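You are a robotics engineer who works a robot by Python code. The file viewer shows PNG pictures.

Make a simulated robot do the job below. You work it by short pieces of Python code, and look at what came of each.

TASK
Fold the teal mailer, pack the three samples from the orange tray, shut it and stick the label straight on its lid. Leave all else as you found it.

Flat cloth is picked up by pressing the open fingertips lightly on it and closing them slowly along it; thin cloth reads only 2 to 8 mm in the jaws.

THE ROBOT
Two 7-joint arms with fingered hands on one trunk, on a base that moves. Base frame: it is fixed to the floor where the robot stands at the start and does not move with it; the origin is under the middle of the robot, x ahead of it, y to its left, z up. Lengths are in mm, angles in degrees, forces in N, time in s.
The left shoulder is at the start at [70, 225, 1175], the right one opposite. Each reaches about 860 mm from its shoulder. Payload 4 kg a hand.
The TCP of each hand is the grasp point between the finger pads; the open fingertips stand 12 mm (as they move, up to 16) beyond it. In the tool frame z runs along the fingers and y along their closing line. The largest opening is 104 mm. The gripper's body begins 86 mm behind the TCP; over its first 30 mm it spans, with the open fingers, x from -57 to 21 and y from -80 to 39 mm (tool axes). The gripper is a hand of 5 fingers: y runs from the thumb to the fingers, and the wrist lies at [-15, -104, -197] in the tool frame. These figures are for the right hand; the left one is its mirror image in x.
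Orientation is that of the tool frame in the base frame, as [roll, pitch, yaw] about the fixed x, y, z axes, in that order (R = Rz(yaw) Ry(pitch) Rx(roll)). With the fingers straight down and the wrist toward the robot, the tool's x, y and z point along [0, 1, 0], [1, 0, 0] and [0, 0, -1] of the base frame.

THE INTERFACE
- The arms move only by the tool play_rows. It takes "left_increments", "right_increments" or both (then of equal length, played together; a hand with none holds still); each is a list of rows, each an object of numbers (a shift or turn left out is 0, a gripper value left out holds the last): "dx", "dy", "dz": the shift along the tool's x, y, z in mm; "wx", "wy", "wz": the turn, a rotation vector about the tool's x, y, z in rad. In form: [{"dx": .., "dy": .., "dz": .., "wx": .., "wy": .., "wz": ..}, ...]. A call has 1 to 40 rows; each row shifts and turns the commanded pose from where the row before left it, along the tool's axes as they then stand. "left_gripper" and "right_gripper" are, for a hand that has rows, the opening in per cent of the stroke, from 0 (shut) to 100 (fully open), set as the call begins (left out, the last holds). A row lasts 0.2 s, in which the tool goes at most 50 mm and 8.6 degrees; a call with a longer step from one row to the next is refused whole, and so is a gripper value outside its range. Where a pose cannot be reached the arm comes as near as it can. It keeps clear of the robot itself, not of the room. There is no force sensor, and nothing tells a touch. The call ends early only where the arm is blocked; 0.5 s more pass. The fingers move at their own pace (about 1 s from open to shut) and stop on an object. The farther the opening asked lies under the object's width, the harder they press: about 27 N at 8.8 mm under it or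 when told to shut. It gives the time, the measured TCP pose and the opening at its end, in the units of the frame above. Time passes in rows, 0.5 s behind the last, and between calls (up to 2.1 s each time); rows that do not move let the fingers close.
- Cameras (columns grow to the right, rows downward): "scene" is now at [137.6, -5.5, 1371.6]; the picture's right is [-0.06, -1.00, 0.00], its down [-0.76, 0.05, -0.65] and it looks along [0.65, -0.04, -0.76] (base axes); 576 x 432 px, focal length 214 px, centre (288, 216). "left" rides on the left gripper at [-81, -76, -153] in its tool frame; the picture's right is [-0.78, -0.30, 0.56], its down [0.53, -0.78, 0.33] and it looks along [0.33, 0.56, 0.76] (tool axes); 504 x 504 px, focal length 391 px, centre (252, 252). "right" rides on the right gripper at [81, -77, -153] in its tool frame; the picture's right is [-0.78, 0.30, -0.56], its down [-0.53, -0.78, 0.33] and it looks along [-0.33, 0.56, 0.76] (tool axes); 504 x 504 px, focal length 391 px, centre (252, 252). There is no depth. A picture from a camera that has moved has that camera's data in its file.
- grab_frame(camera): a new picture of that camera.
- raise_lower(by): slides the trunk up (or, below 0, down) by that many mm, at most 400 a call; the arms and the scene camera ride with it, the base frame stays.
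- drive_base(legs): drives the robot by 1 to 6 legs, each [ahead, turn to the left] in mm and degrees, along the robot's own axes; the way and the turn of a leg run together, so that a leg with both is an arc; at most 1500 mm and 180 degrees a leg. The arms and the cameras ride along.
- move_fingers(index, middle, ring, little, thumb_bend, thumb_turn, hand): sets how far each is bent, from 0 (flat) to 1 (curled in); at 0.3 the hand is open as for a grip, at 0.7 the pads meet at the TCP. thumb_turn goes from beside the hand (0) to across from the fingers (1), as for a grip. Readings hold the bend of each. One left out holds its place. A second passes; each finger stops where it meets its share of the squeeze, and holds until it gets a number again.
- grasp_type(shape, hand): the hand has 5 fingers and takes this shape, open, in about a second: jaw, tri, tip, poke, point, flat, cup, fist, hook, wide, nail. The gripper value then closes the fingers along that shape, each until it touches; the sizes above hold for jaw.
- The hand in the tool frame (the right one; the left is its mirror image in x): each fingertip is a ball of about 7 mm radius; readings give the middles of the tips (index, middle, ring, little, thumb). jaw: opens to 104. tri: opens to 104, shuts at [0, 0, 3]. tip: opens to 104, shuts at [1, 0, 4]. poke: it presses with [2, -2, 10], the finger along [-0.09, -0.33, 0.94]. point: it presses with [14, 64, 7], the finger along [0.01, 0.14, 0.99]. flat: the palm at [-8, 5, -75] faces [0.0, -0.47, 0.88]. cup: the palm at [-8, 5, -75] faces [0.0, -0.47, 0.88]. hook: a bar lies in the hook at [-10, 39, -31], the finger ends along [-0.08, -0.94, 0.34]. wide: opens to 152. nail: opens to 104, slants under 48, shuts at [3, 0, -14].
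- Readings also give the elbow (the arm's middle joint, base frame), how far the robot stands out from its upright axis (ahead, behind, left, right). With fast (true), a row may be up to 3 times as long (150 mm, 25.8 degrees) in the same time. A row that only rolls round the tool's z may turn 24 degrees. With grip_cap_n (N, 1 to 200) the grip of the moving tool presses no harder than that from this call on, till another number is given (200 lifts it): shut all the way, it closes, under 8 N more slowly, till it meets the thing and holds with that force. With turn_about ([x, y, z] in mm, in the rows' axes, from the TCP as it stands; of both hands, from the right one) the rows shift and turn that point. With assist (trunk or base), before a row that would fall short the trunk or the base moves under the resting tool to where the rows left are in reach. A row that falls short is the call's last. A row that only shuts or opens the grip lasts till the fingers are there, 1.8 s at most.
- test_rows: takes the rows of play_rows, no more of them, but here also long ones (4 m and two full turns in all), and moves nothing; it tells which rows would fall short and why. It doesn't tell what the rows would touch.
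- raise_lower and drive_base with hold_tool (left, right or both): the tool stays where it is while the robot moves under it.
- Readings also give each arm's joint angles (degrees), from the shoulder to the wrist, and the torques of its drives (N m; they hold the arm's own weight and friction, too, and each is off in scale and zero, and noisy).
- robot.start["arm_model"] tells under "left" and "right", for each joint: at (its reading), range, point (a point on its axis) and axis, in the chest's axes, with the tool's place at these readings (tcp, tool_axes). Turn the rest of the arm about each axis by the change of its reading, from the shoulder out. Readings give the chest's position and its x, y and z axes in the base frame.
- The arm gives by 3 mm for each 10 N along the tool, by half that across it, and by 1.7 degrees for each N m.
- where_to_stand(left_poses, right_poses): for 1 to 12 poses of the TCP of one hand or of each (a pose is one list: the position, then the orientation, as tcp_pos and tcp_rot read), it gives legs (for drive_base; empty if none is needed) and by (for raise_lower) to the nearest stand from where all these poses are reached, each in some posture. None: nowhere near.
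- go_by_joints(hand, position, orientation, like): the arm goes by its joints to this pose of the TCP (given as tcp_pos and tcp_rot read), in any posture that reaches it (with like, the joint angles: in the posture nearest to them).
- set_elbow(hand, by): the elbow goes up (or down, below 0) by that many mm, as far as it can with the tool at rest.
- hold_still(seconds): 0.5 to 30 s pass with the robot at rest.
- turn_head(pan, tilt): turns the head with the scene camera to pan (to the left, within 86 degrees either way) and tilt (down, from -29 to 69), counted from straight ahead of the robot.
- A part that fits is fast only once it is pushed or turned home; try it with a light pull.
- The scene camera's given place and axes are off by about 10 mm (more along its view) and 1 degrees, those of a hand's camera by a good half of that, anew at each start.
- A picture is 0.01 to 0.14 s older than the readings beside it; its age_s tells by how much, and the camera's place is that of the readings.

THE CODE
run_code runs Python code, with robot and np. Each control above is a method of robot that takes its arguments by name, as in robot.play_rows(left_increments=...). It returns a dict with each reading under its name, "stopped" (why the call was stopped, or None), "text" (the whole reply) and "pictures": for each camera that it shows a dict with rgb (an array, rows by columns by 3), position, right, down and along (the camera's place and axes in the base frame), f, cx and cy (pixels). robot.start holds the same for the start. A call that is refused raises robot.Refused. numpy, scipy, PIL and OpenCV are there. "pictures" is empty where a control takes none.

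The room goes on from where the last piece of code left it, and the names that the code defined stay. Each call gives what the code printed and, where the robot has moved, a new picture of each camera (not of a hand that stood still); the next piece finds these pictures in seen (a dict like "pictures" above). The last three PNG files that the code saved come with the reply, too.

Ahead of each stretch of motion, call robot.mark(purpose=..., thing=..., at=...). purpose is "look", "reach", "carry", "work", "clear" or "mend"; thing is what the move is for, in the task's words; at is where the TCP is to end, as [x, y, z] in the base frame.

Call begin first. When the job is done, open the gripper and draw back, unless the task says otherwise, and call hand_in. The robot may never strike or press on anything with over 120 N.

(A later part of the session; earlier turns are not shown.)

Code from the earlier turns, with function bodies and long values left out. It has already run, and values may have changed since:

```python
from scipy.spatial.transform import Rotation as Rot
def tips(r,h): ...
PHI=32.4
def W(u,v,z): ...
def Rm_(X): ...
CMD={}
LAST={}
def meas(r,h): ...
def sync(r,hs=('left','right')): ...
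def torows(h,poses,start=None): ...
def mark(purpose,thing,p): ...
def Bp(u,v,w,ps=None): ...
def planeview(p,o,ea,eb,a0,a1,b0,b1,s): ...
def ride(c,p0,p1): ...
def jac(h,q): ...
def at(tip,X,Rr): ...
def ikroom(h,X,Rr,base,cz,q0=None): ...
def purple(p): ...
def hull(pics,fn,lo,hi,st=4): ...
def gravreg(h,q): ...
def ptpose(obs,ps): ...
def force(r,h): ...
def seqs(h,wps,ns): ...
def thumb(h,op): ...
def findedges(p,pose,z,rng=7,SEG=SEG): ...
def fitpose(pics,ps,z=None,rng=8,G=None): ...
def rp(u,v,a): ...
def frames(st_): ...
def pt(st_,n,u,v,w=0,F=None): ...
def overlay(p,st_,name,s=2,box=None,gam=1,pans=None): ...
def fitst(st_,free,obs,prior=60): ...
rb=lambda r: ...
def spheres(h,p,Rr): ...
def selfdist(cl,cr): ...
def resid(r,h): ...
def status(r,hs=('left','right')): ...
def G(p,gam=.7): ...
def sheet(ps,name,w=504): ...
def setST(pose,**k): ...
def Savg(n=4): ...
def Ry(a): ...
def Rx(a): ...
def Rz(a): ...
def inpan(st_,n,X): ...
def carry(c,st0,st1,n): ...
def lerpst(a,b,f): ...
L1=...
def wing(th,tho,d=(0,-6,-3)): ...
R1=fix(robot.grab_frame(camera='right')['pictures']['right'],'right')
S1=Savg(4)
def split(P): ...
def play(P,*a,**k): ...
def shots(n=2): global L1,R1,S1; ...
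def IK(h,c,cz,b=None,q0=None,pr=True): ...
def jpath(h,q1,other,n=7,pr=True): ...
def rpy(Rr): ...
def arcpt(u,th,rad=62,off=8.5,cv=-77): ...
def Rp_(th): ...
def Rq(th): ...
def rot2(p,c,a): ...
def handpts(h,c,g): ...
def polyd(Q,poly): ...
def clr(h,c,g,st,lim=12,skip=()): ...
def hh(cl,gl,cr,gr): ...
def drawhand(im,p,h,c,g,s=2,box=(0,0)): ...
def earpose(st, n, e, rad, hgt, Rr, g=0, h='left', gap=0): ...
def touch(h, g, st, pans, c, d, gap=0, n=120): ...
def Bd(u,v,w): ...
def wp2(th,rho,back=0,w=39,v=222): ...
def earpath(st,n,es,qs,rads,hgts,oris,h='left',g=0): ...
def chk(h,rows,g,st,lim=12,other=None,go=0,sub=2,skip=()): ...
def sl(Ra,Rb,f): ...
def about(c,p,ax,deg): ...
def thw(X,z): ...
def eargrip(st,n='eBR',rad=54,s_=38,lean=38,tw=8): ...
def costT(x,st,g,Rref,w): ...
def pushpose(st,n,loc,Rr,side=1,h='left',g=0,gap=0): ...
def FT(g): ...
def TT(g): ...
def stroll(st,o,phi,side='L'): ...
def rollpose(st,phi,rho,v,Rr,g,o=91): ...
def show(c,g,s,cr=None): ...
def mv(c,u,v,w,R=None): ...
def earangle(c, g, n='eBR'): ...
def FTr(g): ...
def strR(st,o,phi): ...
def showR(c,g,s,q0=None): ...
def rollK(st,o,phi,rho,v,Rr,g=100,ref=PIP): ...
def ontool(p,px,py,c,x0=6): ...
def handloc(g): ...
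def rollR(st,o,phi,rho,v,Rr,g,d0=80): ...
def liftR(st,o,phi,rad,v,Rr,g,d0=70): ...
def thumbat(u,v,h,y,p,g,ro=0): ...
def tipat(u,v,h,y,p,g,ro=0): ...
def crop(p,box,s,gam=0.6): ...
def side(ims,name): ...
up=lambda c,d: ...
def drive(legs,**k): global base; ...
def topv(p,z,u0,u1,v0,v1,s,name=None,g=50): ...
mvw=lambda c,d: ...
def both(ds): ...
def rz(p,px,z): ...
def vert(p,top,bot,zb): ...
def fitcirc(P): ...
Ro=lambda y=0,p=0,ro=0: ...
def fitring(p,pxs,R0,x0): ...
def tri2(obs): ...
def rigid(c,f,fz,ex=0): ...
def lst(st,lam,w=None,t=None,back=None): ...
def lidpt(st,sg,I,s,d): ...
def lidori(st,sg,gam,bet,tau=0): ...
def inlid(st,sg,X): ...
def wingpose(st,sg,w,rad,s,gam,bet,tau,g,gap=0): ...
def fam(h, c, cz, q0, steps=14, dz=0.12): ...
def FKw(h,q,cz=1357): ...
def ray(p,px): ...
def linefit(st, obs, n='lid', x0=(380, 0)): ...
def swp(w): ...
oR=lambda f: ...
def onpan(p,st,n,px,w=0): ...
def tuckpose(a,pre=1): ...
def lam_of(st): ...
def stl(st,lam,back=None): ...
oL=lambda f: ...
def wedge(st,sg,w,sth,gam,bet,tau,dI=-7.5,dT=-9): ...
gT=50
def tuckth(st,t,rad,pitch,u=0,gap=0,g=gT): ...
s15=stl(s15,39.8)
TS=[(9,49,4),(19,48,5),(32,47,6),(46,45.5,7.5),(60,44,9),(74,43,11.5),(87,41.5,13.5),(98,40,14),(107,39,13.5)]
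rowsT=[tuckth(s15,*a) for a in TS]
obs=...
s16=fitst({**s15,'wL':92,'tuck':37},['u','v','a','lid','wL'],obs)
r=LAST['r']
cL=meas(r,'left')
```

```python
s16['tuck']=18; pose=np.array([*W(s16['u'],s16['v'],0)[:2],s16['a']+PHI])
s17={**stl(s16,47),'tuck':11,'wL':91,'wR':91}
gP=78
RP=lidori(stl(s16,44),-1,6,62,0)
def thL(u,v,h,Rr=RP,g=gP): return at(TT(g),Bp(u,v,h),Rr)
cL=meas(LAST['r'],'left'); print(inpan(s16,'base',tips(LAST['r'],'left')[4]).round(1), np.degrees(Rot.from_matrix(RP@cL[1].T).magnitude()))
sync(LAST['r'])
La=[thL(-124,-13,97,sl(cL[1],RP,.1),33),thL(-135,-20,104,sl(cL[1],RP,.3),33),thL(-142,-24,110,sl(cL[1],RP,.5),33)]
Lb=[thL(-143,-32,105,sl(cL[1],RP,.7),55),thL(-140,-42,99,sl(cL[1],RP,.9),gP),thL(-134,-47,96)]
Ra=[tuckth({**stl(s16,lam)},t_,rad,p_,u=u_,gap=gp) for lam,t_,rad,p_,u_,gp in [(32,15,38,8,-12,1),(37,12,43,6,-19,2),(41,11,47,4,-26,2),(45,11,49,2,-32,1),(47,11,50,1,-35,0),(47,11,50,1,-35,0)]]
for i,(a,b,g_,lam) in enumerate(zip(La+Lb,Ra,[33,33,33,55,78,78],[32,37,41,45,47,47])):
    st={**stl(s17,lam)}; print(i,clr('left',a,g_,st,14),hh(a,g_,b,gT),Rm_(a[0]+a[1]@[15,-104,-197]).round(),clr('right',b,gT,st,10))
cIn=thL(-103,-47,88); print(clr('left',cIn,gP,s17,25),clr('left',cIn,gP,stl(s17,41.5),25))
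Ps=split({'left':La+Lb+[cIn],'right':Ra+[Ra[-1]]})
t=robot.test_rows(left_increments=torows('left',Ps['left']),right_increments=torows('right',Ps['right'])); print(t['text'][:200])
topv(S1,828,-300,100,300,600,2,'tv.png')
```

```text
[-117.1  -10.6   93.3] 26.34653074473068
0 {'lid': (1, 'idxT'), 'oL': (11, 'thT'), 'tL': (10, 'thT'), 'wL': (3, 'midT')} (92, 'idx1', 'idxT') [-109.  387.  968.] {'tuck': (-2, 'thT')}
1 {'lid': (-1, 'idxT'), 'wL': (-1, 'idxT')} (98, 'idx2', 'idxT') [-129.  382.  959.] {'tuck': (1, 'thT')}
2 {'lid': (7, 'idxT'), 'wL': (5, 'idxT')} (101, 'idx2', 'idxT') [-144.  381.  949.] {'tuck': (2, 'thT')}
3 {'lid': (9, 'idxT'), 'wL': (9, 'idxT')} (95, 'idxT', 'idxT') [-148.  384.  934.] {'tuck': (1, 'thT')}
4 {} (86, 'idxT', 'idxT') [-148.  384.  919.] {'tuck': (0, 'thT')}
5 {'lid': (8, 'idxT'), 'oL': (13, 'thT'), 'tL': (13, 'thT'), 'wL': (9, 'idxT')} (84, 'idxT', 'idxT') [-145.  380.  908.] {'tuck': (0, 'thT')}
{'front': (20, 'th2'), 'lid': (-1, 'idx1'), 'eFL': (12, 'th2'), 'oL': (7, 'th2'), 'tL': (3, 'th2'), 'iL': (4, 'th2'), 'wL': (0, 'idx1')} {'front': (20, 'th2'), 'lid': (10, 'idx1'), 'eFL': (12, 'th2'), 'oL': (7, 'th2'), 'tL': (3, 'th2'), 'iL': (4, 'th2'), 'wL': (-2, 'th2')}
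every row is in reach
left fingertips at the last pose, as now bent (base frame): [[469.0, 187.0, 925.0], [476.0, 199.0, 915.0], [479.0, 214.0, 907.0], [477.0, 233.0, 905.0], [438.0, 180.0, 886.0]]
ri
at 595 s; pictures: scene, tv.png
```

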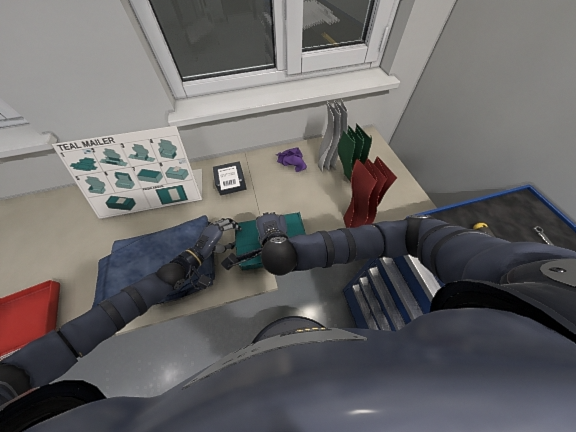

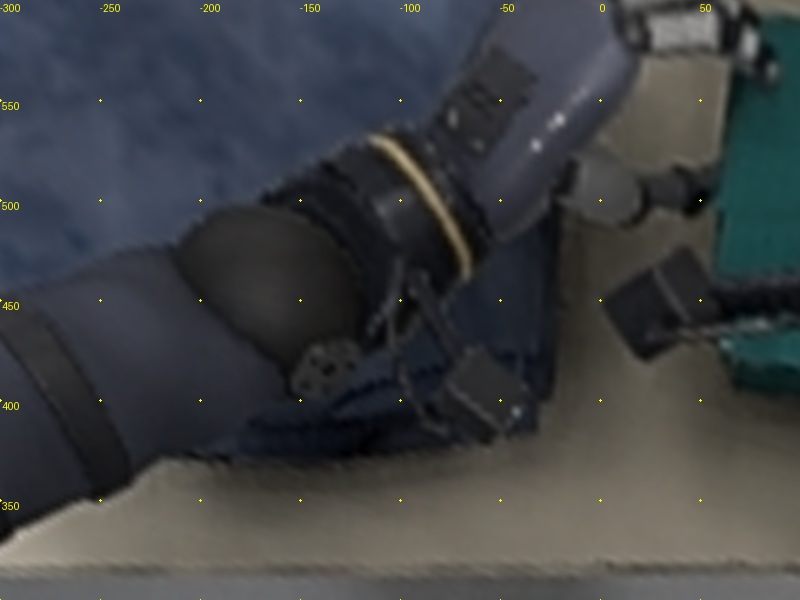

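```python
gP=88
def thL(u,v,h,Rr=RP,g=None): return at(TT(gP if g is None else g),Bp(u,v,h),Rr)
La=[thL(-128,-13,98,sl(cL[1],RP,.1),33),thL(-142,-20,106,sl(cL[1],RP,.3),33),thL(-147,-24,112,sl(cL[1],RP,.5),33)]
Lb=[thL(-145,-32,106,sl(cL[1],RP,.7),62),thL(-141,-42,100,sl(cL[1],RP,.9)),thL(-134,-47,96)]
Ra=[tuckth({**stl(s16,lam)},t_,rad,p_,u=u_,gap=gp) for lam,t_,rad,p_,u_,gp in [(30,17,36,8.5,-9,1),(35,13,41,7,-14,3),(40,11,46,4,-23,4),(45,11,49,2,-31,3),(47,11,50,1,-35,1),(47,11,50,1,-35,0)]]
mark('mend','left lid wing of the teal mailer, to prop the lid',Lb[-1][0])
r=play({'left':La,'right':Ra[:3]},quiet=True)
r=play({'left':Lb,'right':Ra[3:]},lg=gP)
shots()
overlay(R1,s17,'ovr.png',s=1.8,pans=['lid','tuck','back','front','tR','tL'],gam=.6)
overlay(L1,s17,'ovl.png',s=1.8,pans=['lid','tuck','wL','wR','back','front','tR','tL','base'],gam=.5)
overlay(S1,s17,'ov.png',s=6,box=(200,190,340,290),pans=['lid','tuck','back','front','tR','tL'])
```

```text
t 597.6 stopped None chest z 1358.2 tilt [0.0001 0.    ]
  left room [ 55.4 486.8 916.7] err [ 1.4 -1.2 -0.2] aerr [-0.1 -0.2  0.1] F [-1.9 -0.3  0.4] open 91.3 elbow [-286  218 1132] q [22, 46, -76, 76, 35, 51, 44]
  right room [ 151.   466.7 1013.8] err [1.6 0.6 1.6] aerr [-0.2  0.  -0.1] F [-0.3 -0.3  0.9] open 52.4 elbow [ 456  314 1125] q [43, 14, -73, 115, 9, -103, 76]
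at 598 s; pictures: scene, right, left, ovr.png, ovl.png, ov.png
```

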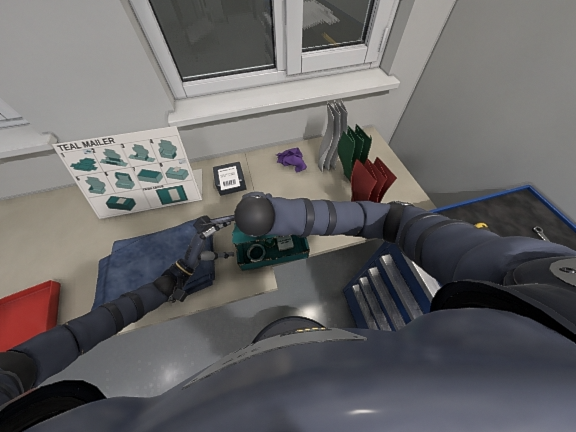

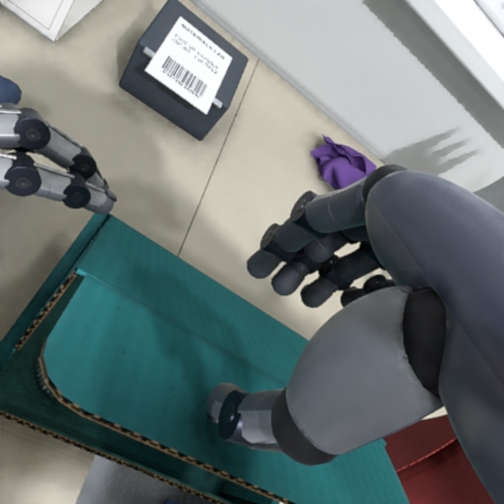

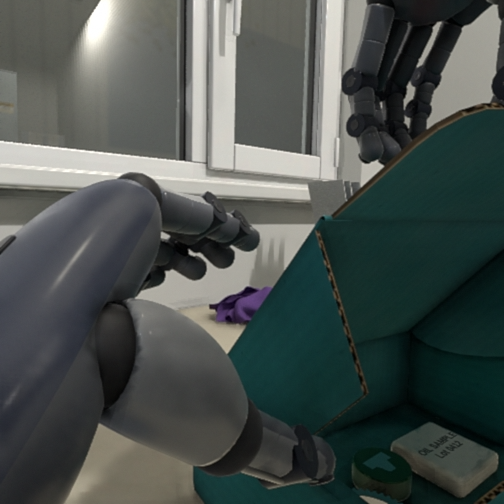

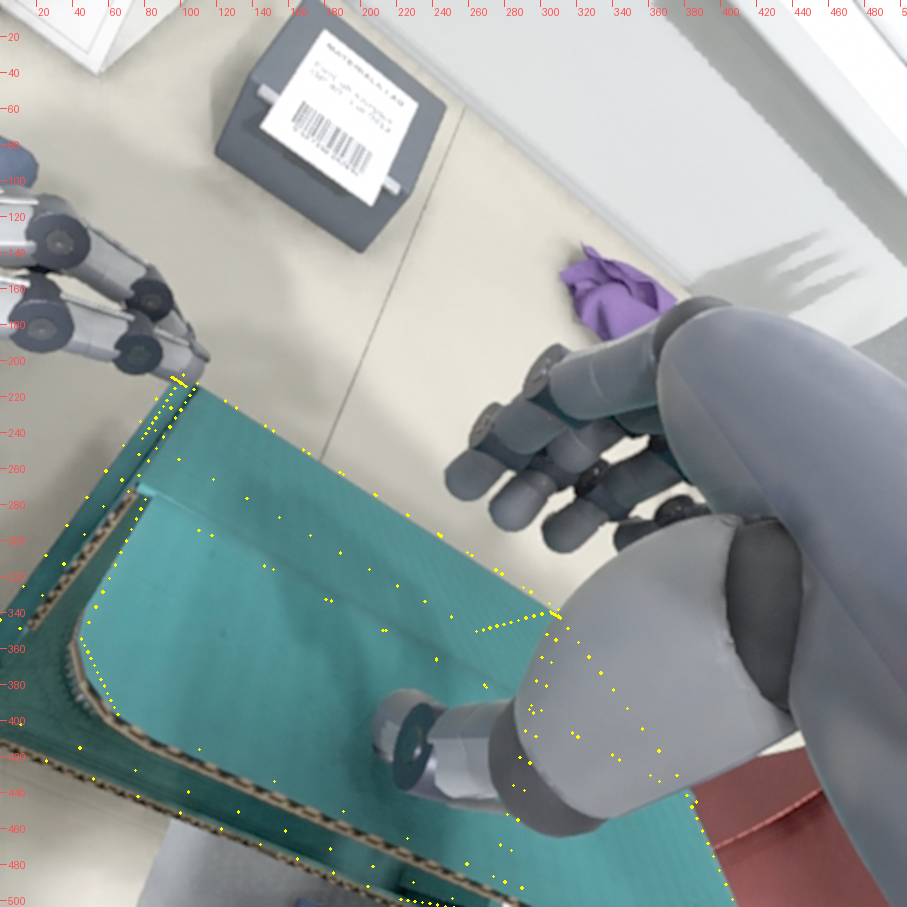

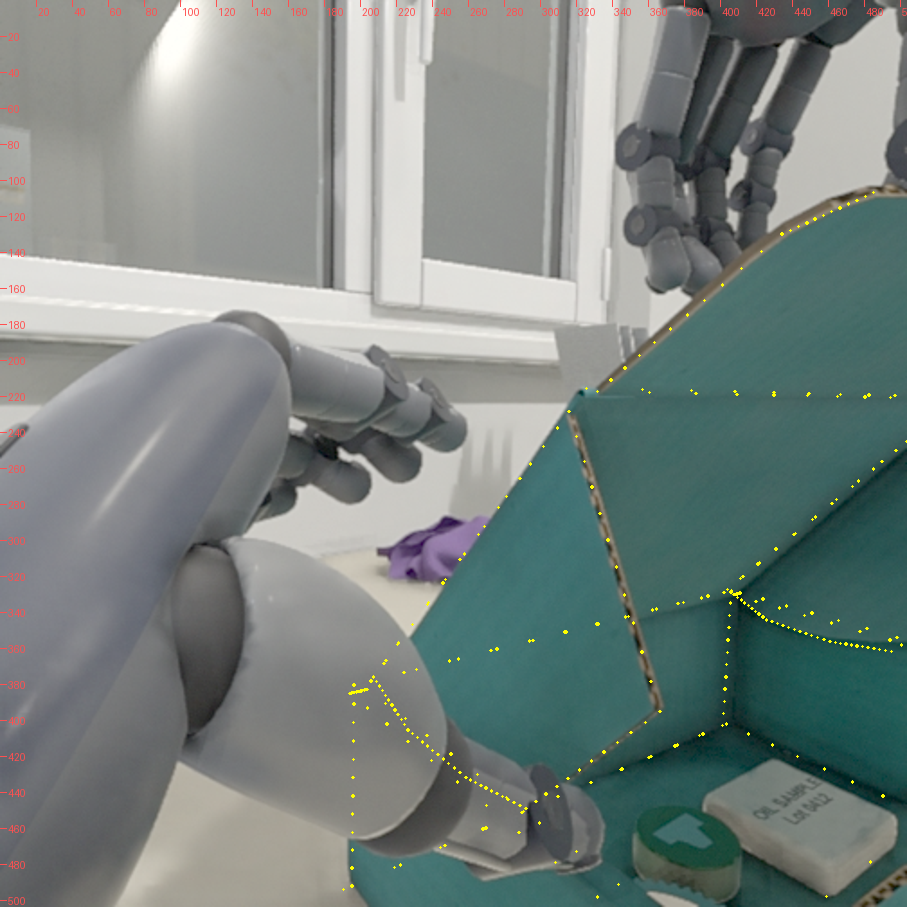

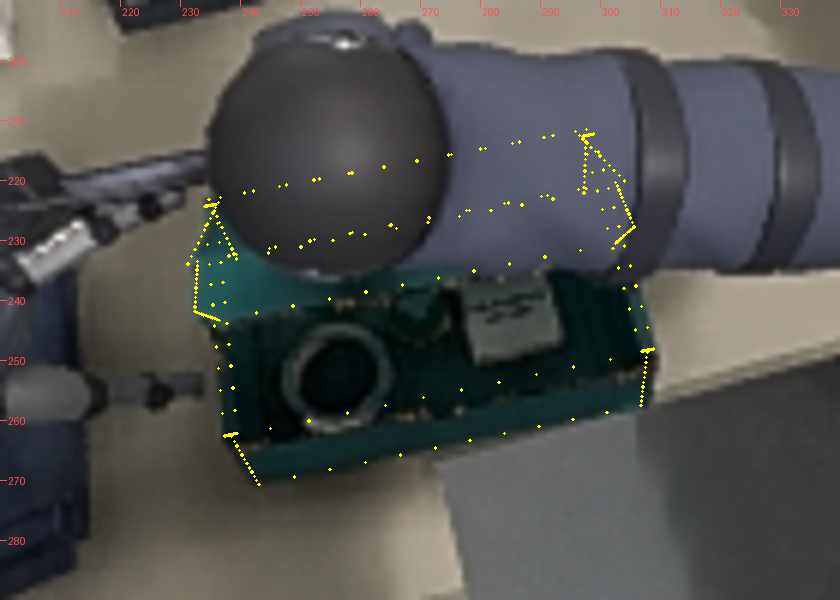

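```python
CMD['left']=(CMD['left'][0]+W(1.4,-1.2,0),CMD['left'][1]); CMD['right']=(CMD['right'][0]+W(1.5,.5,1),CMD['right'][1])
rowsP=[thL(-122,-47,94),thL(-108,-46,90.5),thL(-103,-44,86),thL(-103,-44,80)]
for c_ in rowsP: print(clr('left',c_,gP,s17,9))
for lam in (44,43,42,41): print(lam,clr('left',thL(-103,-44,85),gP,stl(s17,lam),9).get('wL'))
mark('work','left side wall of the teal mailer, held under the wing',rowsP[-1][0])
r=play({'left':rowsP})
print(inpan(s17,'base',tips(r,'left')[4]).round(1), r['left_fingertips'][4])
shots()
overlay(R1,s17,'ovr.png',s=1.8,pans=['lid','tuck','back','front','tR','tL'],gam=.6)
overlay(L1,s17,'ovl.png',s=1.8,pans=['lid','tuck','wL','wR','back','front','tR','tL','base'],gam=.5)
```

```text
{'oL': (7, 'thT'), 'tL': (6, 'thT')}
{'oL': (8, 'th2'), 'tL': (3, 'thT'), 'iL': (4, 'thT'), 'wL': (6, 'th2')}
{'lid': (7, 'idx1'), 'oL': (6, 'th2'), 'tL': (1, 'th2'), 'iL': (2, 'th2'), 'wL': (6, 'th2')}
{'lid': (3, 'idx1'), 'eFL': (5, 'th2'), 'oL': (0, 'th2'), 'tL': (-4, 'th2'), 'iL': (-4, 'th2'), 'wL': (4, 'idx1')}
44 (2, 'th2')
43 (0, 'th2')
42 (-1, 'th2')
41 (-3, 'th2')
t 598.9 stopped None chest z 1358.2 tilt [0. 0.]
  left room [ 83.9 490.3 903.1] err [-1.2  1.1  2.2] aerr [-0.1 -0.2  0.1] F [-1.1 -0.5  1. ] open 91.3 elbow [-265  222 1115] q [22, 40, -76, 73, 35, 50, 43]
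[-104.2  -42.6   83.5] [-0.4, -52.7, 3.1]
at 599 s; pictures: scene, left, ovr.png, ovl.png
```

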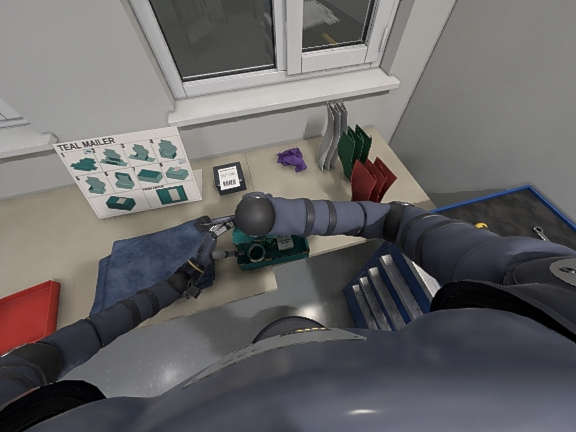

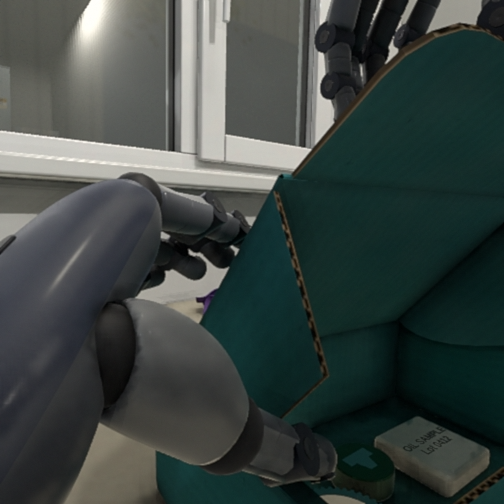

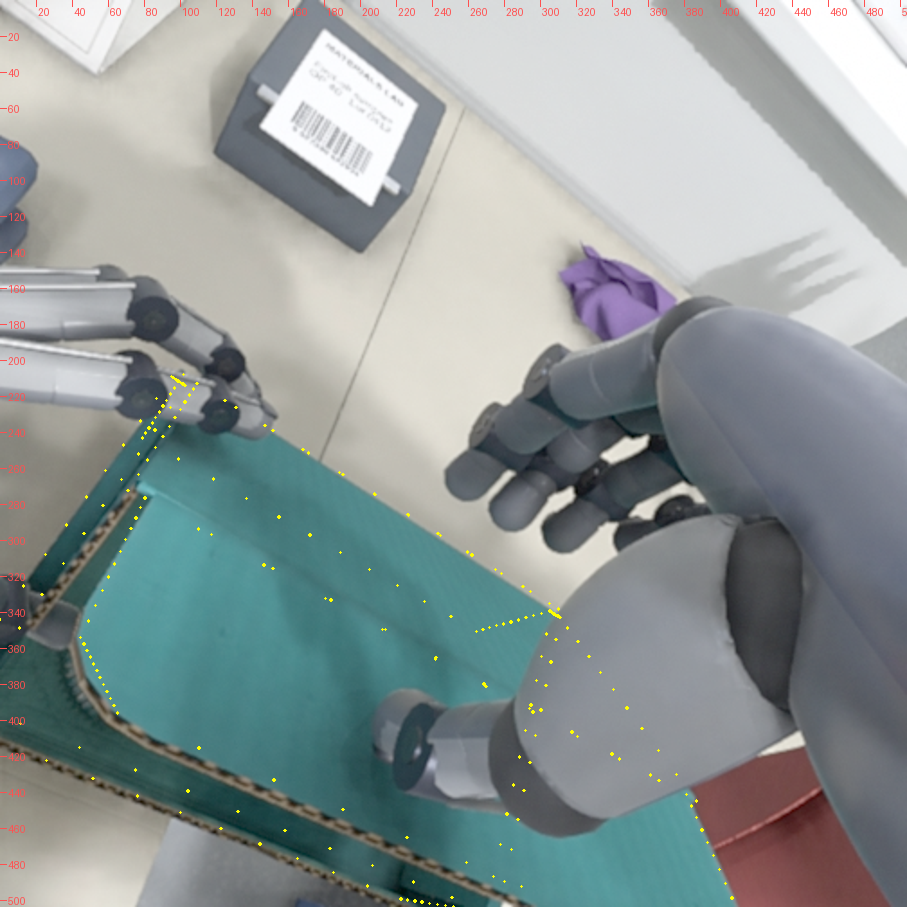

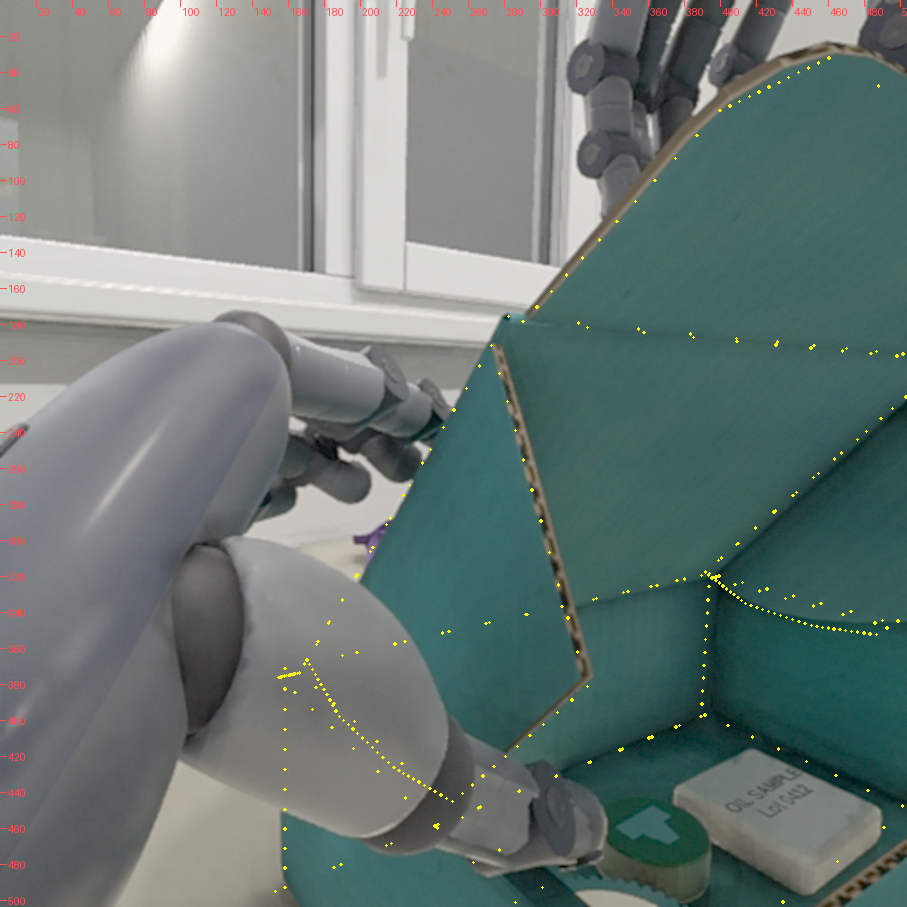

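```python
s18=stl(s17,42.3)
def pitch_for(st,t,rad,want,u=-35):
    best=None
    for p_ in np.arange(-5,35,.5):
        c_=tuckth(st,t,rad,p_,u=u); d=-inpan(st,'lid',c_[0]+c_[1]@FT(gT))[2]-8.5
        if d>=want: return p_
TS=[(13,50),(22,49),(34,48),(47,46.5),(60,45),(73,43.5),(85,42),(96,41),(105,40),(112,39)]
ps_=[max(pitch_for(s18,t_,rad,2.0 if t_<100 else (0.5 if t_<110 else -1)),p0) for (t_,rad),p0 in zip(TS,[1,2,3,5,7,9,10,10,8,6])]; print(ps_)
rowsT=[tuckth(stl(s17,45),12,50,1,u=-35)]+[tuckth(s18,t_,rad,p_,u=-35) for (t_,rad),p_ in zip(TS,ps_)]
cPr=thL(-103,-44,75)
for c_,(t_,rad) in zip(rowsT[1:],TS): print(t_,hh(cPr,gP,c_,gT),clr('right',c_,gT,{**s18,'tuck':t_},12),clr('left',thL(-103,-44,84),gP,{**s18,'tuck':t_},25).get('tuck'))
Ps=split({'left':[thL(-103,-44,78),cPr]+[cPr]*(len(rowsT)-2),'right':rowsT})
t=robot.test_rows(left_increments=torows('left',Ps['left']),right_increments=torows('right',Ps['right'])); print(t['text'][:100]); assert 'short' not in t['text']
mark('work','tuck flap of the teal mailer',rowsT[-1][0])
r=play({h:Ps[h][:7] for h in Ps})
shots(); s19={**s18,'tuck':73}
overlay(R1,s19,'ovr.png',s=1.8,pans=['lid','tuck','back','front','tR','tL'],gam=.6)
overlay(L1,s19,'ovl.png',s=1.8,pans=['lid','tuck','wL','wR','back','front','tR','tL','base'],gam=.5)
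```

```text
[1, 2, 3, 5, 7, 9, 10, np.float64(10.5), 8, 6]
13 (67, 'idxT', 'idxT') {'tuck': (0, 'thT')} None
22 (65, 'idxT', 'idxT') {'tuck': (0, 'thT')} None
34 (61, 'idxT', 'idxT') {'tuck': (0, 'thT')} None
47 (57, 'idxT', 'idxT') {'lid': (10, 'idxT'), 'tuck': (0, 'thT')} None
60 (53, 'idxT', 'idxT') {'lid': (5, 'idxT'), 'tuck': (0, 'thT')} None
73 (48, 'idxT', 'idxT') {'lid': (2, 'idxT'), 'tuck': (0, 'thT')} None
85 (44, 'idxT', 'idxT') {'lid': (1, 'idxT'), 'tuck': (0, 'thT')} None
96 (40, 'idxT', 'idxT') {'lid': (1, 'idxT'), 'tuck': (0, 'thT')} None
105 (36, 'idxT', 'idx2') {'lid': (0, 'midT'), 'tuck': (-1, 'thT')} None
112 (34, 'idxT', 'idx2') {'lid': (-1, 'idxT'), 'tuck': (-1, 'thT')} None
every row is in reach
left fingertips at the last pose, as now bent (base frame): [[494.0, 198.0, 93
t 600.8 stopped None chest z 1358.0 tilt [-0.0007 -0.0008]
  left room [ 85.6 490.6 900.5] err [0.5 1.5 4.6] aerr [-0.2 -0.4  0.1] F [0.5 0.5 5.6] open 91.1 elbow [-257  228 1114] q [22, 40, -76, 72, 35, 50, 43]
  right room [148.7 448.1 959.9] err [ 0.4 -1.6  3. ] aerr [-0.3  0.2  0.2] F [-0.8 -2.3  4.3] open 54.1 elbow [ 462  286 1106] q [38, 16, -84, 113, -6, -96, 84]
at 601 s; pictures: scene, right, ovr.png, ovl.png
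```

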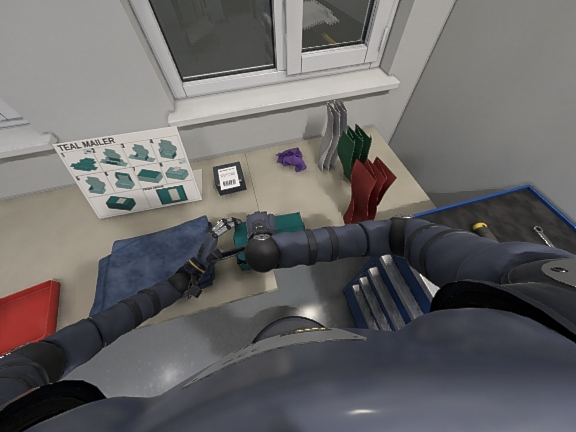

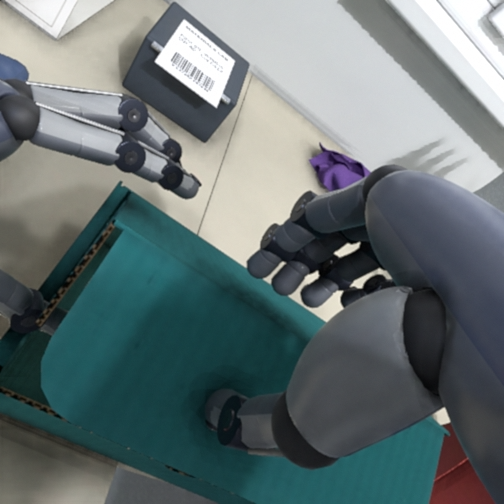

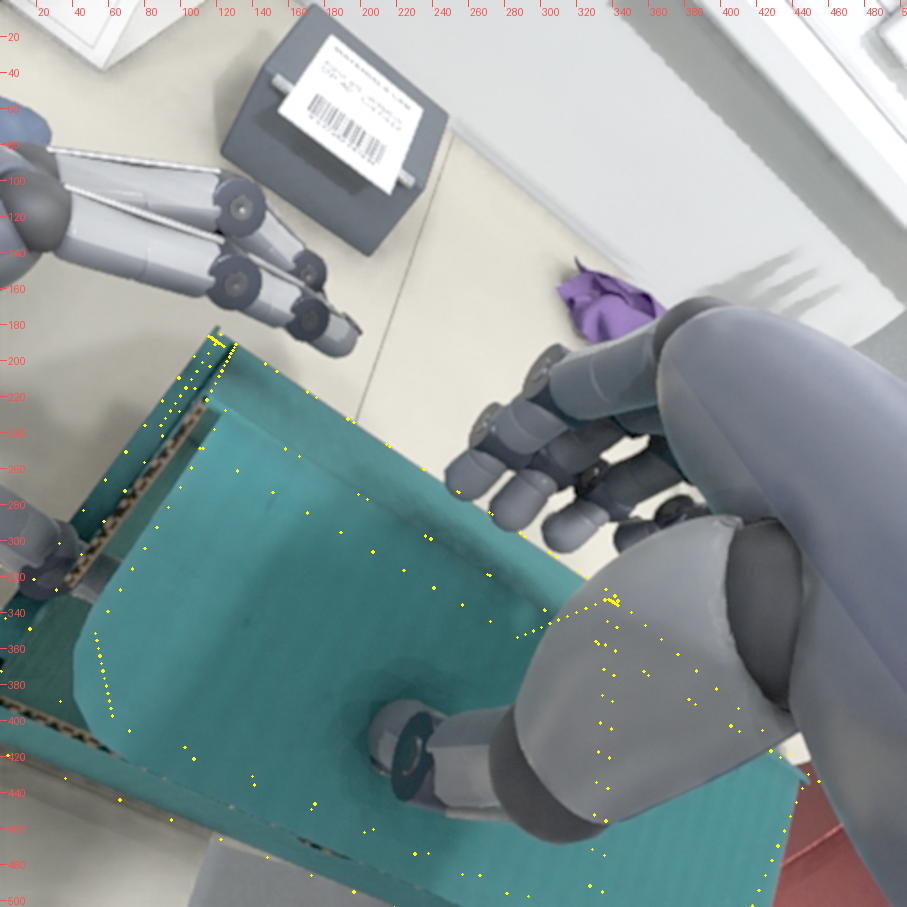

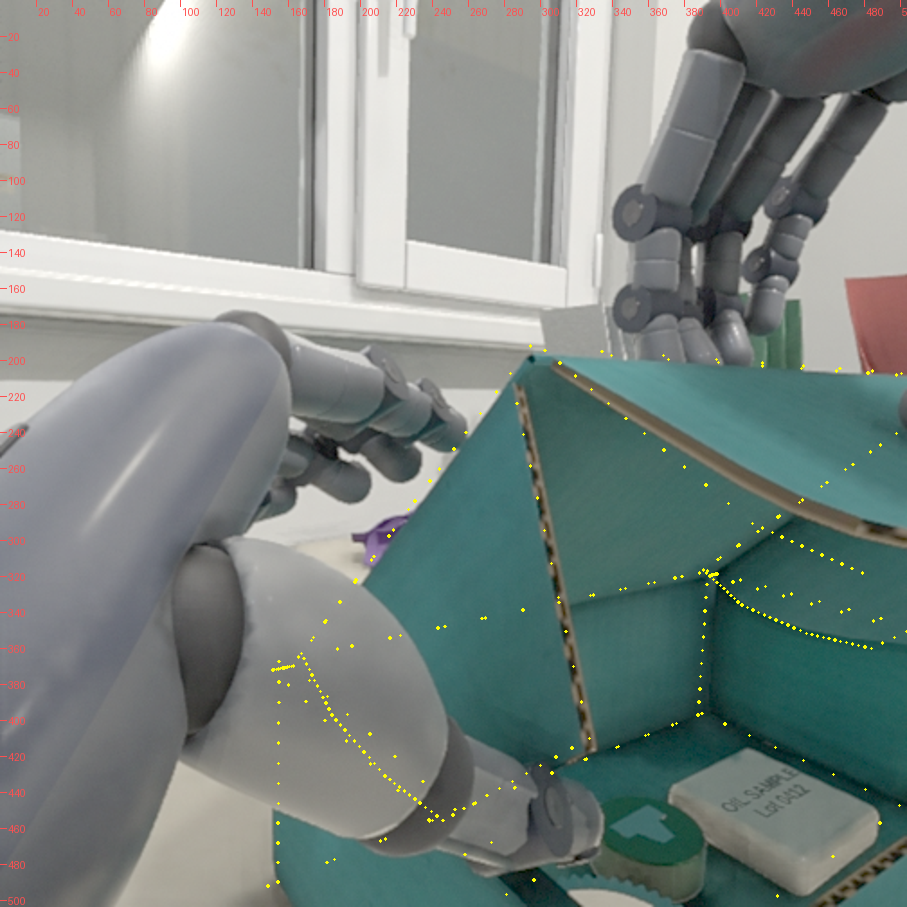

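```python
s18=stl(s17,41.7)
rowsT2=[tuckth(s18,t_,rad,p_,u=-35,gap=gp) for t_,rad,p_,gp in [(80,43,11,-2.5),(91,41.5,11.5,-3.5),(101,40.5,11,-4),(108,39.5,9.5,-4),(111,39,9,-4)]]
for c_ in rowsT2: print(inlid(s18,1,c_[0]+c_[1]@FT(gT)))
r=play({'right':rowsT2}); status(r,['left'])
shots(); s19={**s18,'tuck':110}
overlay(R1,s19,'ovr.png',s=1.8,pans=['lid','tuck','back','front','tR','tL'],gam=.6)
overlay(L1,s19,'ovl.png',s=1.8,pans=['lid','tuck','wL','wR','back','front','tR','tL','base'],gam=.5)
print(np.array([inlid(s19,1,x) for x in tips(r,'right')]).tolist(),inpan(s19,'tuck',tips(r,'right')[4]).round(1))
```

```text
[140 123 -11]
[140 114 -11]
[139 106 -12]
[139 100 -12]
[140  98 -13]
t 602.3 stopped None chest z 1358.0 tilt [-0.0008 -0.001 ]
  right room [148.9 472.1 935.1] err [-0.8  0.  -0.4] aerr [-0.2 -0.1  0.1] F [-1.6 -3.4  2.4] open 52.3 elbow [ 463  287 1104] q [38, 16, -83, 107, -6, -91, 84]
t 602.3 stopped None chest z 1358.0 tilt [-0.0008 -0.001 ]
  left room [ 85.5 490.9 901. ] err [0.4 1.7 5.1] aerr [-0.2 -0.4  0.3] F [0.5 1.7 5.3] open 93.0 elbow [-257  228 1114] q [22, 40, -76, 72, 35, 50, 43]
[[152, 100, -14], [135, 100, -14], [119, 102, -17], [103, 111, -28], [147, 143, 38]] [-36.4 345.5  -5.2]
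at 602 s; pictures: scene, right, ovr.png, ovl.png
```

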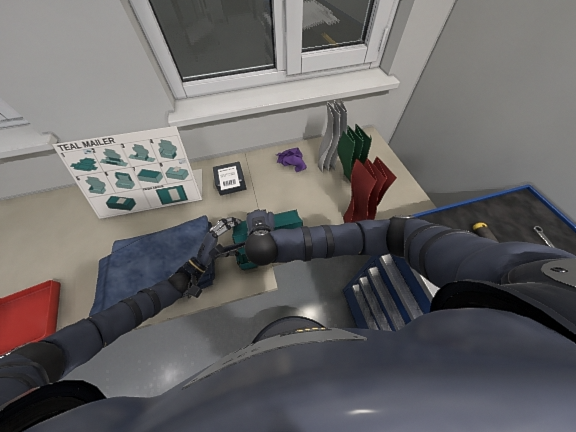

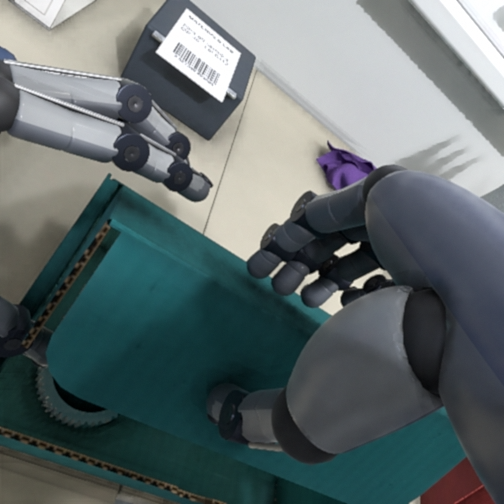

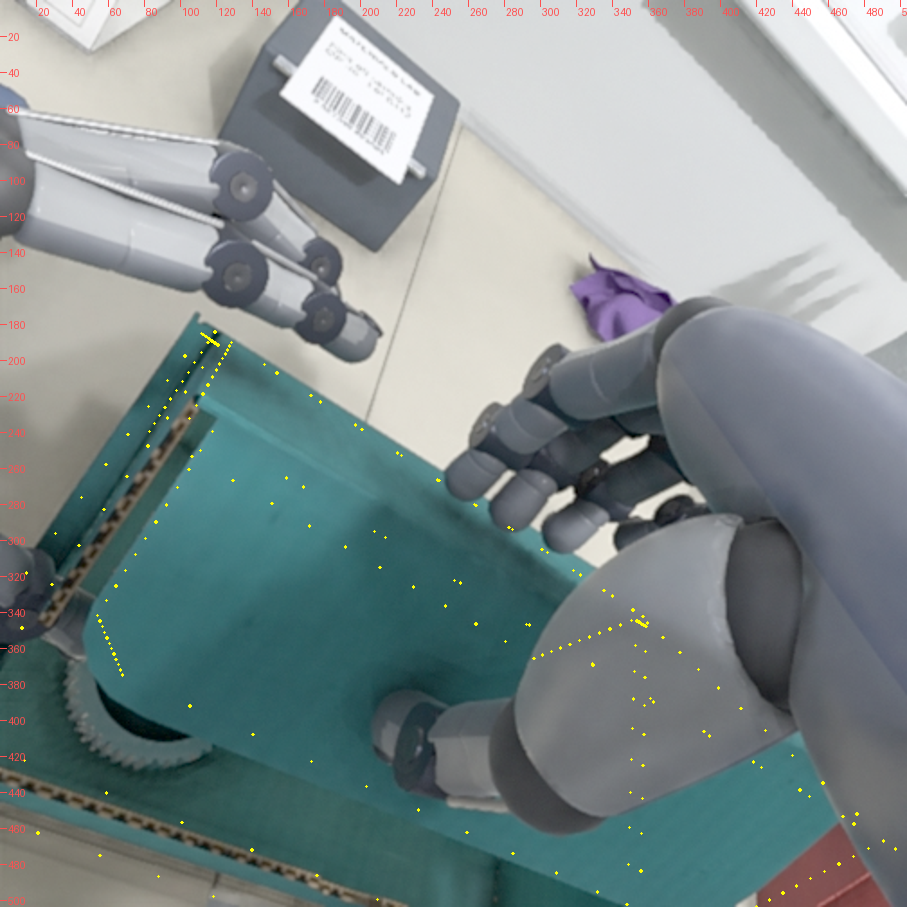

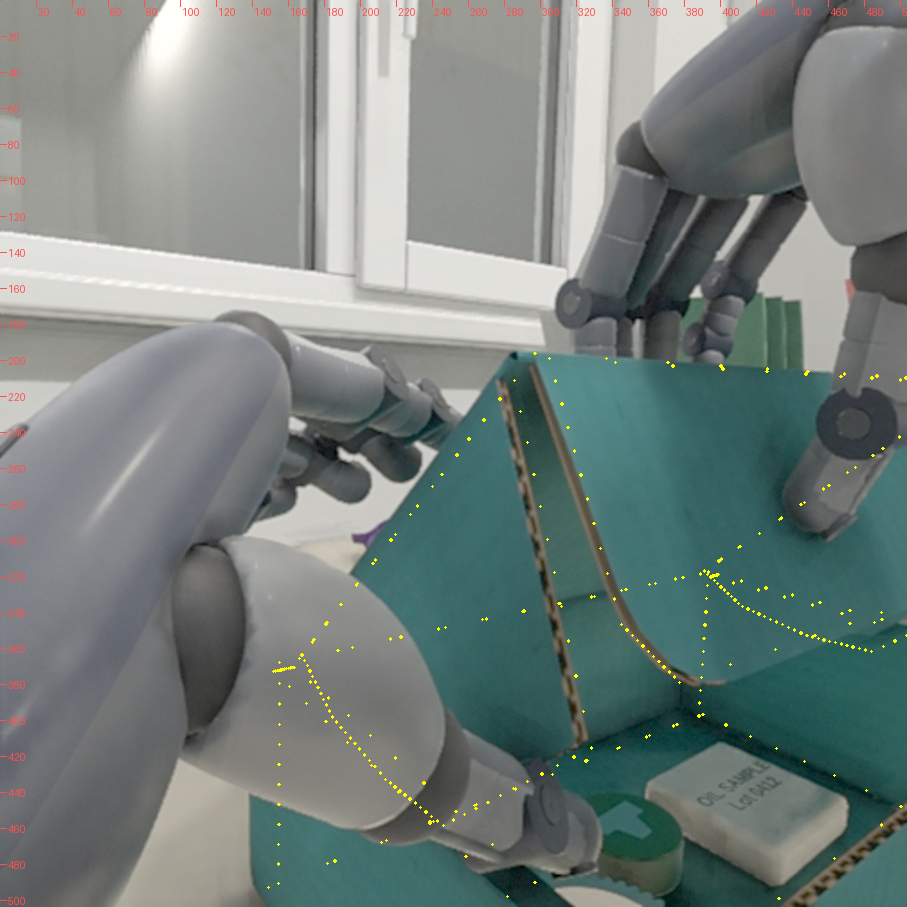

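```python
obs=[(R1,('lid',-110.5,307),(109,220)),(R1,('back',-117.5,156),(109,175)),(R1,('wL',-177,274),(25,345)),
(L1,('wL',-110.5,300),(279,211)),(L1,('wL',-177,274),(324,411)),(L1,('lid',-110.5,307),(285,197)),(L1,('base',112.8,77,1.5),(378,378)),(L1,('tuck',-103,360),(346,348))]
s20=fitst(s19,['u','v','a','lid','tuck','wL'],obs[:6]+obs[7:]); print(lam_of(s20))
overlay(R1,s20,'ovr.png',s=1.8,pans=['lid','tuck','back','front','tR','tL'],gam=.6)
overlay(L1,s20,'ovl.png',s=1.8,pans=['lid','tuck','wL','wR','back','front','tR','tL','base'],gam=.5)
overlay(S1,s20,'ov.png',s=6,box=(200,190,340,290),pans=['lid','tuck','back','front','tR','tL'])
print(np.array([inlid(s20,1,x) for x in tips(r,'right')]).tolist(),inpan(s20,'tuck',tips(r,'right')[4]).round(1),inpan(s20,'base',tips(r,'left')[4]).round(1))
```

```text
{'u': 182.8, 'v': 500.8, 'a': 0.5, 'lid': 48.2, 'tuck': 106.9, 'wL': 90.2} res [-2.2  4.  -0.1  0.4  2.3 -0.2 -0.7 -1.  -1.9  0.4  3.8 -0.  -0.2 -6.6]
42.0
[[148, 105, -8], [131, 106, -8], [115, 109, -10], [100, 118, -20], [148, 148, 44]] [-37.  349.6  -9.7] [-102.5  -45.1   79.3]
at 602 s; pictures: ovr.png, ovl.png, ov.png
```

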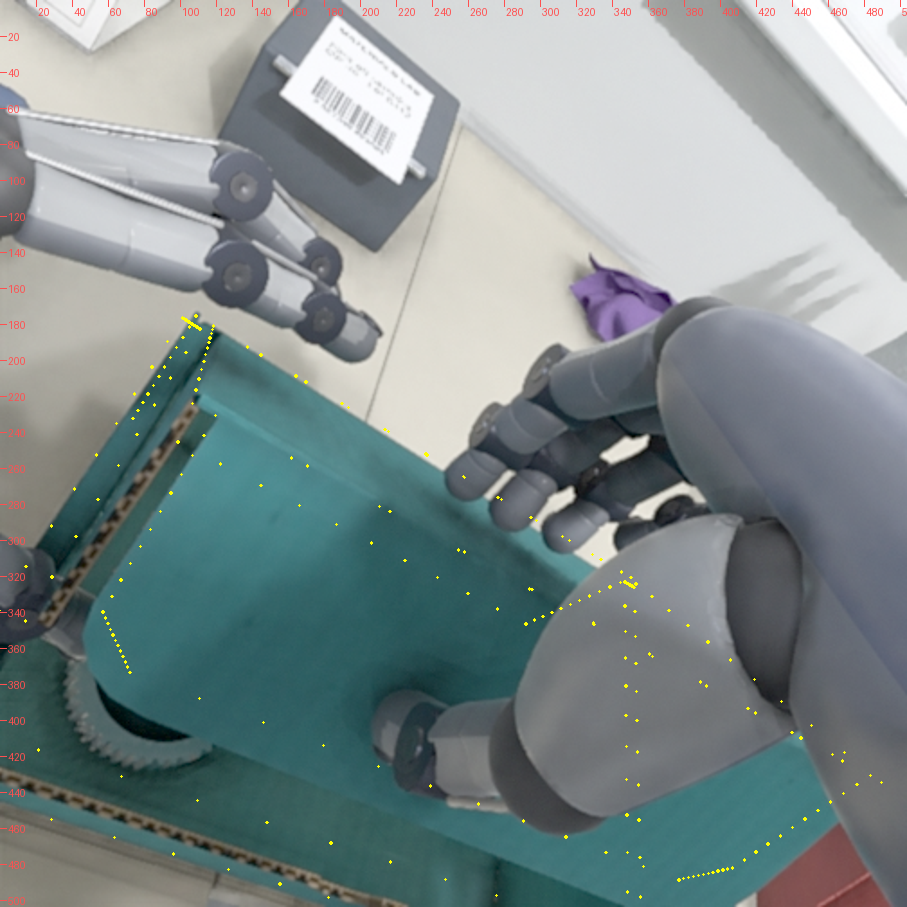

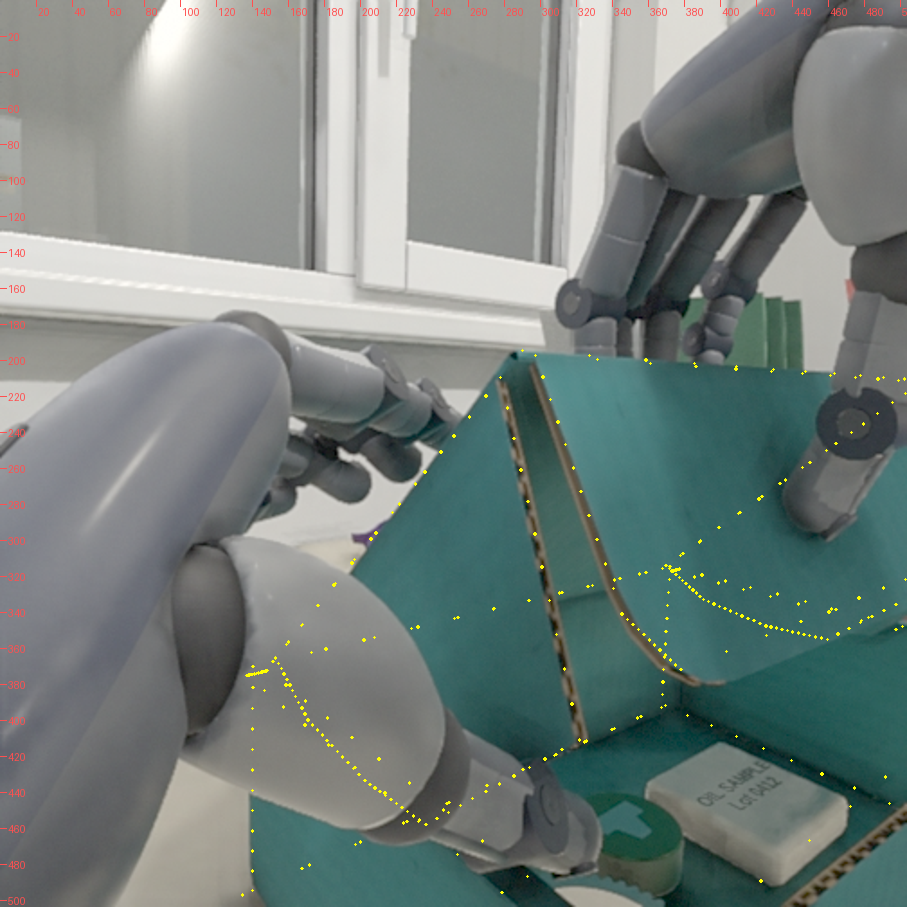

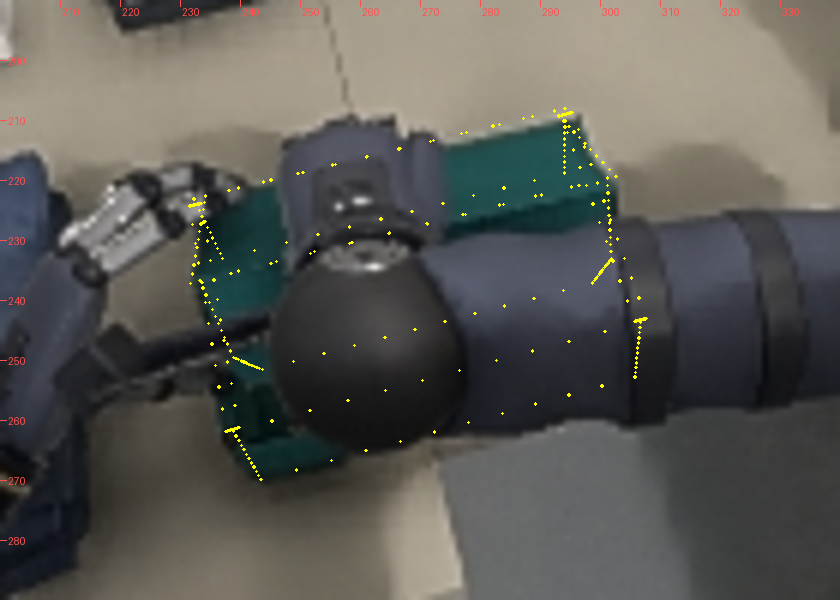

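```python
s20.update(u=183,v=499.5,a=0); pose=np.array([*W(s20['u'],s20['v'],0)[:2],s20['a']+PHI])
cR=CMD['right']; cLp=CMD['left']
Lw=[mv(cLp,-4,0,10),mv(cLp,-20,-1,17),mv(cLp,-36,-3,21),mv(cLp,-44,-4,22)]
N_=-frames(s20)['lid'][0][:,2]
cR1=mvw(cR,-N_*1.5)
Rw=[cR1,cR1,cR1]+[carry(cR1,s20,stl(s20,l),'lid') for l in (39.5,35,31,29)]
Lw+= [Lw[-1]]*(len(Rw)-len(Lw))
fin=[carry(cR1,s20,stl(s20,l),'lid') for l in (26,23,21)]
for a,b,l in zip(Lw+[Lw[-1]]*3,Rw+fin,[42,42,42,39.5,35,31,29,26,23,21]):
    st=stl(s20,l); print(l,hh(a,gP,b,gT),clr('left',a,gP,st,8),clr('right',b,gT,st,12,skip=('lid','tuck')),inpan(st,'base',pt(st,'tuck',0,373,0)).round())
Ps=split({'left':Lw+[Lw[-1]]*3,'right':Rw+fin})
t=robot.test_rows(left_increments=torows('left',Ps['left']),right_increments=torows('right',Ps['right'])); print(t['text'][:200])
```

```text
42 (36, 'idxT', 'idx2') {'oL': (4, 'th2'), 'tL': (-1, 'th2'), 'iL': (0, 'thT'), 'wL': (1, 'th2')} {} [  0. -63. 120.]
42 (51, 'idxT', 'idx1') {'oL': (5, 'thT'), 'tL': (4, 'thT'), 'wL': (4, 'thT')} {} [  0. -63. 120.]
42 (66, 'idxT', 'idx1') {} {} [  0. -63. 120.]
39.5 (74, 'idxT', 'idx1') {} {} [ -0. -65. 114.]
35 (75, 'idxT', 'idx1') {} {} [  0. -67. 103.]
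31 (77, 'idxT', 'idx1') {} {} [  0. -68.  93.]
29 (79, 'idxT', 'idx1') {} {} [ -0. -69.  88.]
26 (81, 'idxT', 'idx1') {} {} [  0. -69.  80.]
23 (83, 'idxT', 'idx1') {} {'front': (11, 'thT')} [ -0. -69.  72.]
21 (85, 'idxT', 'idx1') {} {'front': (6, 'thT')} [  0. -68.  67.]
every row is in reach
left fingertips at the last pose, as now bent (base frame): [[467.0, 233.0, 958.0], [473.0, 246.0, 948.0], [477.0, 261.0, 940.0], [470.0, 281.0, 938.0], [399.0, 213.0, 878.0]]
ri
at 602 s; pictures: scene
```

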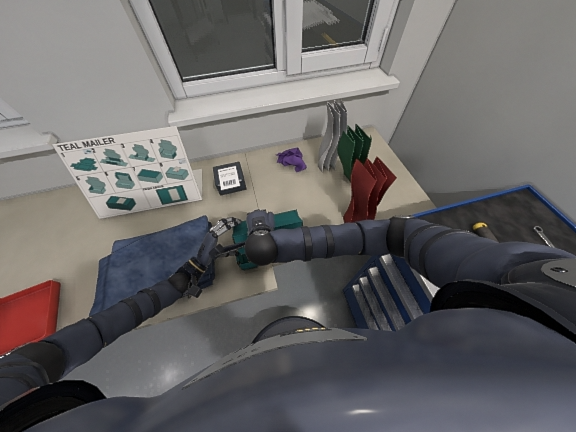

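```python
Rw2=[cR1,cR1]+[carry(cR1,s20,stl(s20,l),'lid') for l in (41,37.5,33,28.5,24.5,21.5,20.5)]
Lw2=Lw[:4]+[Lw[-1]]*(len(Rw2)-4)
mark('work','lid of the teal mailer, tuck behind the front wall',Rw2[-1][0])
r=play({'left':Lw2,'right':Rw2})
shots(); s21=stl(s20,21)
overlay(R1,s21,'ovr.png',s=1.8,pans=['lid','tuck','back','front','tR','tL'],gam=.6)
overlay(L1,s21,'ovl.png',s=1.8,pans=['lid','tuck','wL','wR','back','front','tR','tL','base'],gam=.5)
```

```text
t 604.6 stopped None chest z 1356.4 tilt [-0.0003  0.0002]
  left room [ 39.  486.4 919.5] err [-2.1  1.3  1.6] aerr [ 0.  -0.2 -0.1] F [-2.5 -0.7  0.6] open 91.1 elbow [-291  216 1135] q [22, 47, -75, 76, 34, 52, 46]
  right room [151.1 450.5 892.5] err [ 1.4 -0.7  2. ] aerr [-0.3  0.2  0.1] F [-1.8  0.3  1.5] open 51.6 elbow [ 464  252 1076] q [31, 16, -97, 99, -38, -89, 101]
at 605 s; pictures: scene, right, left, ovr.png, ovl.png
```

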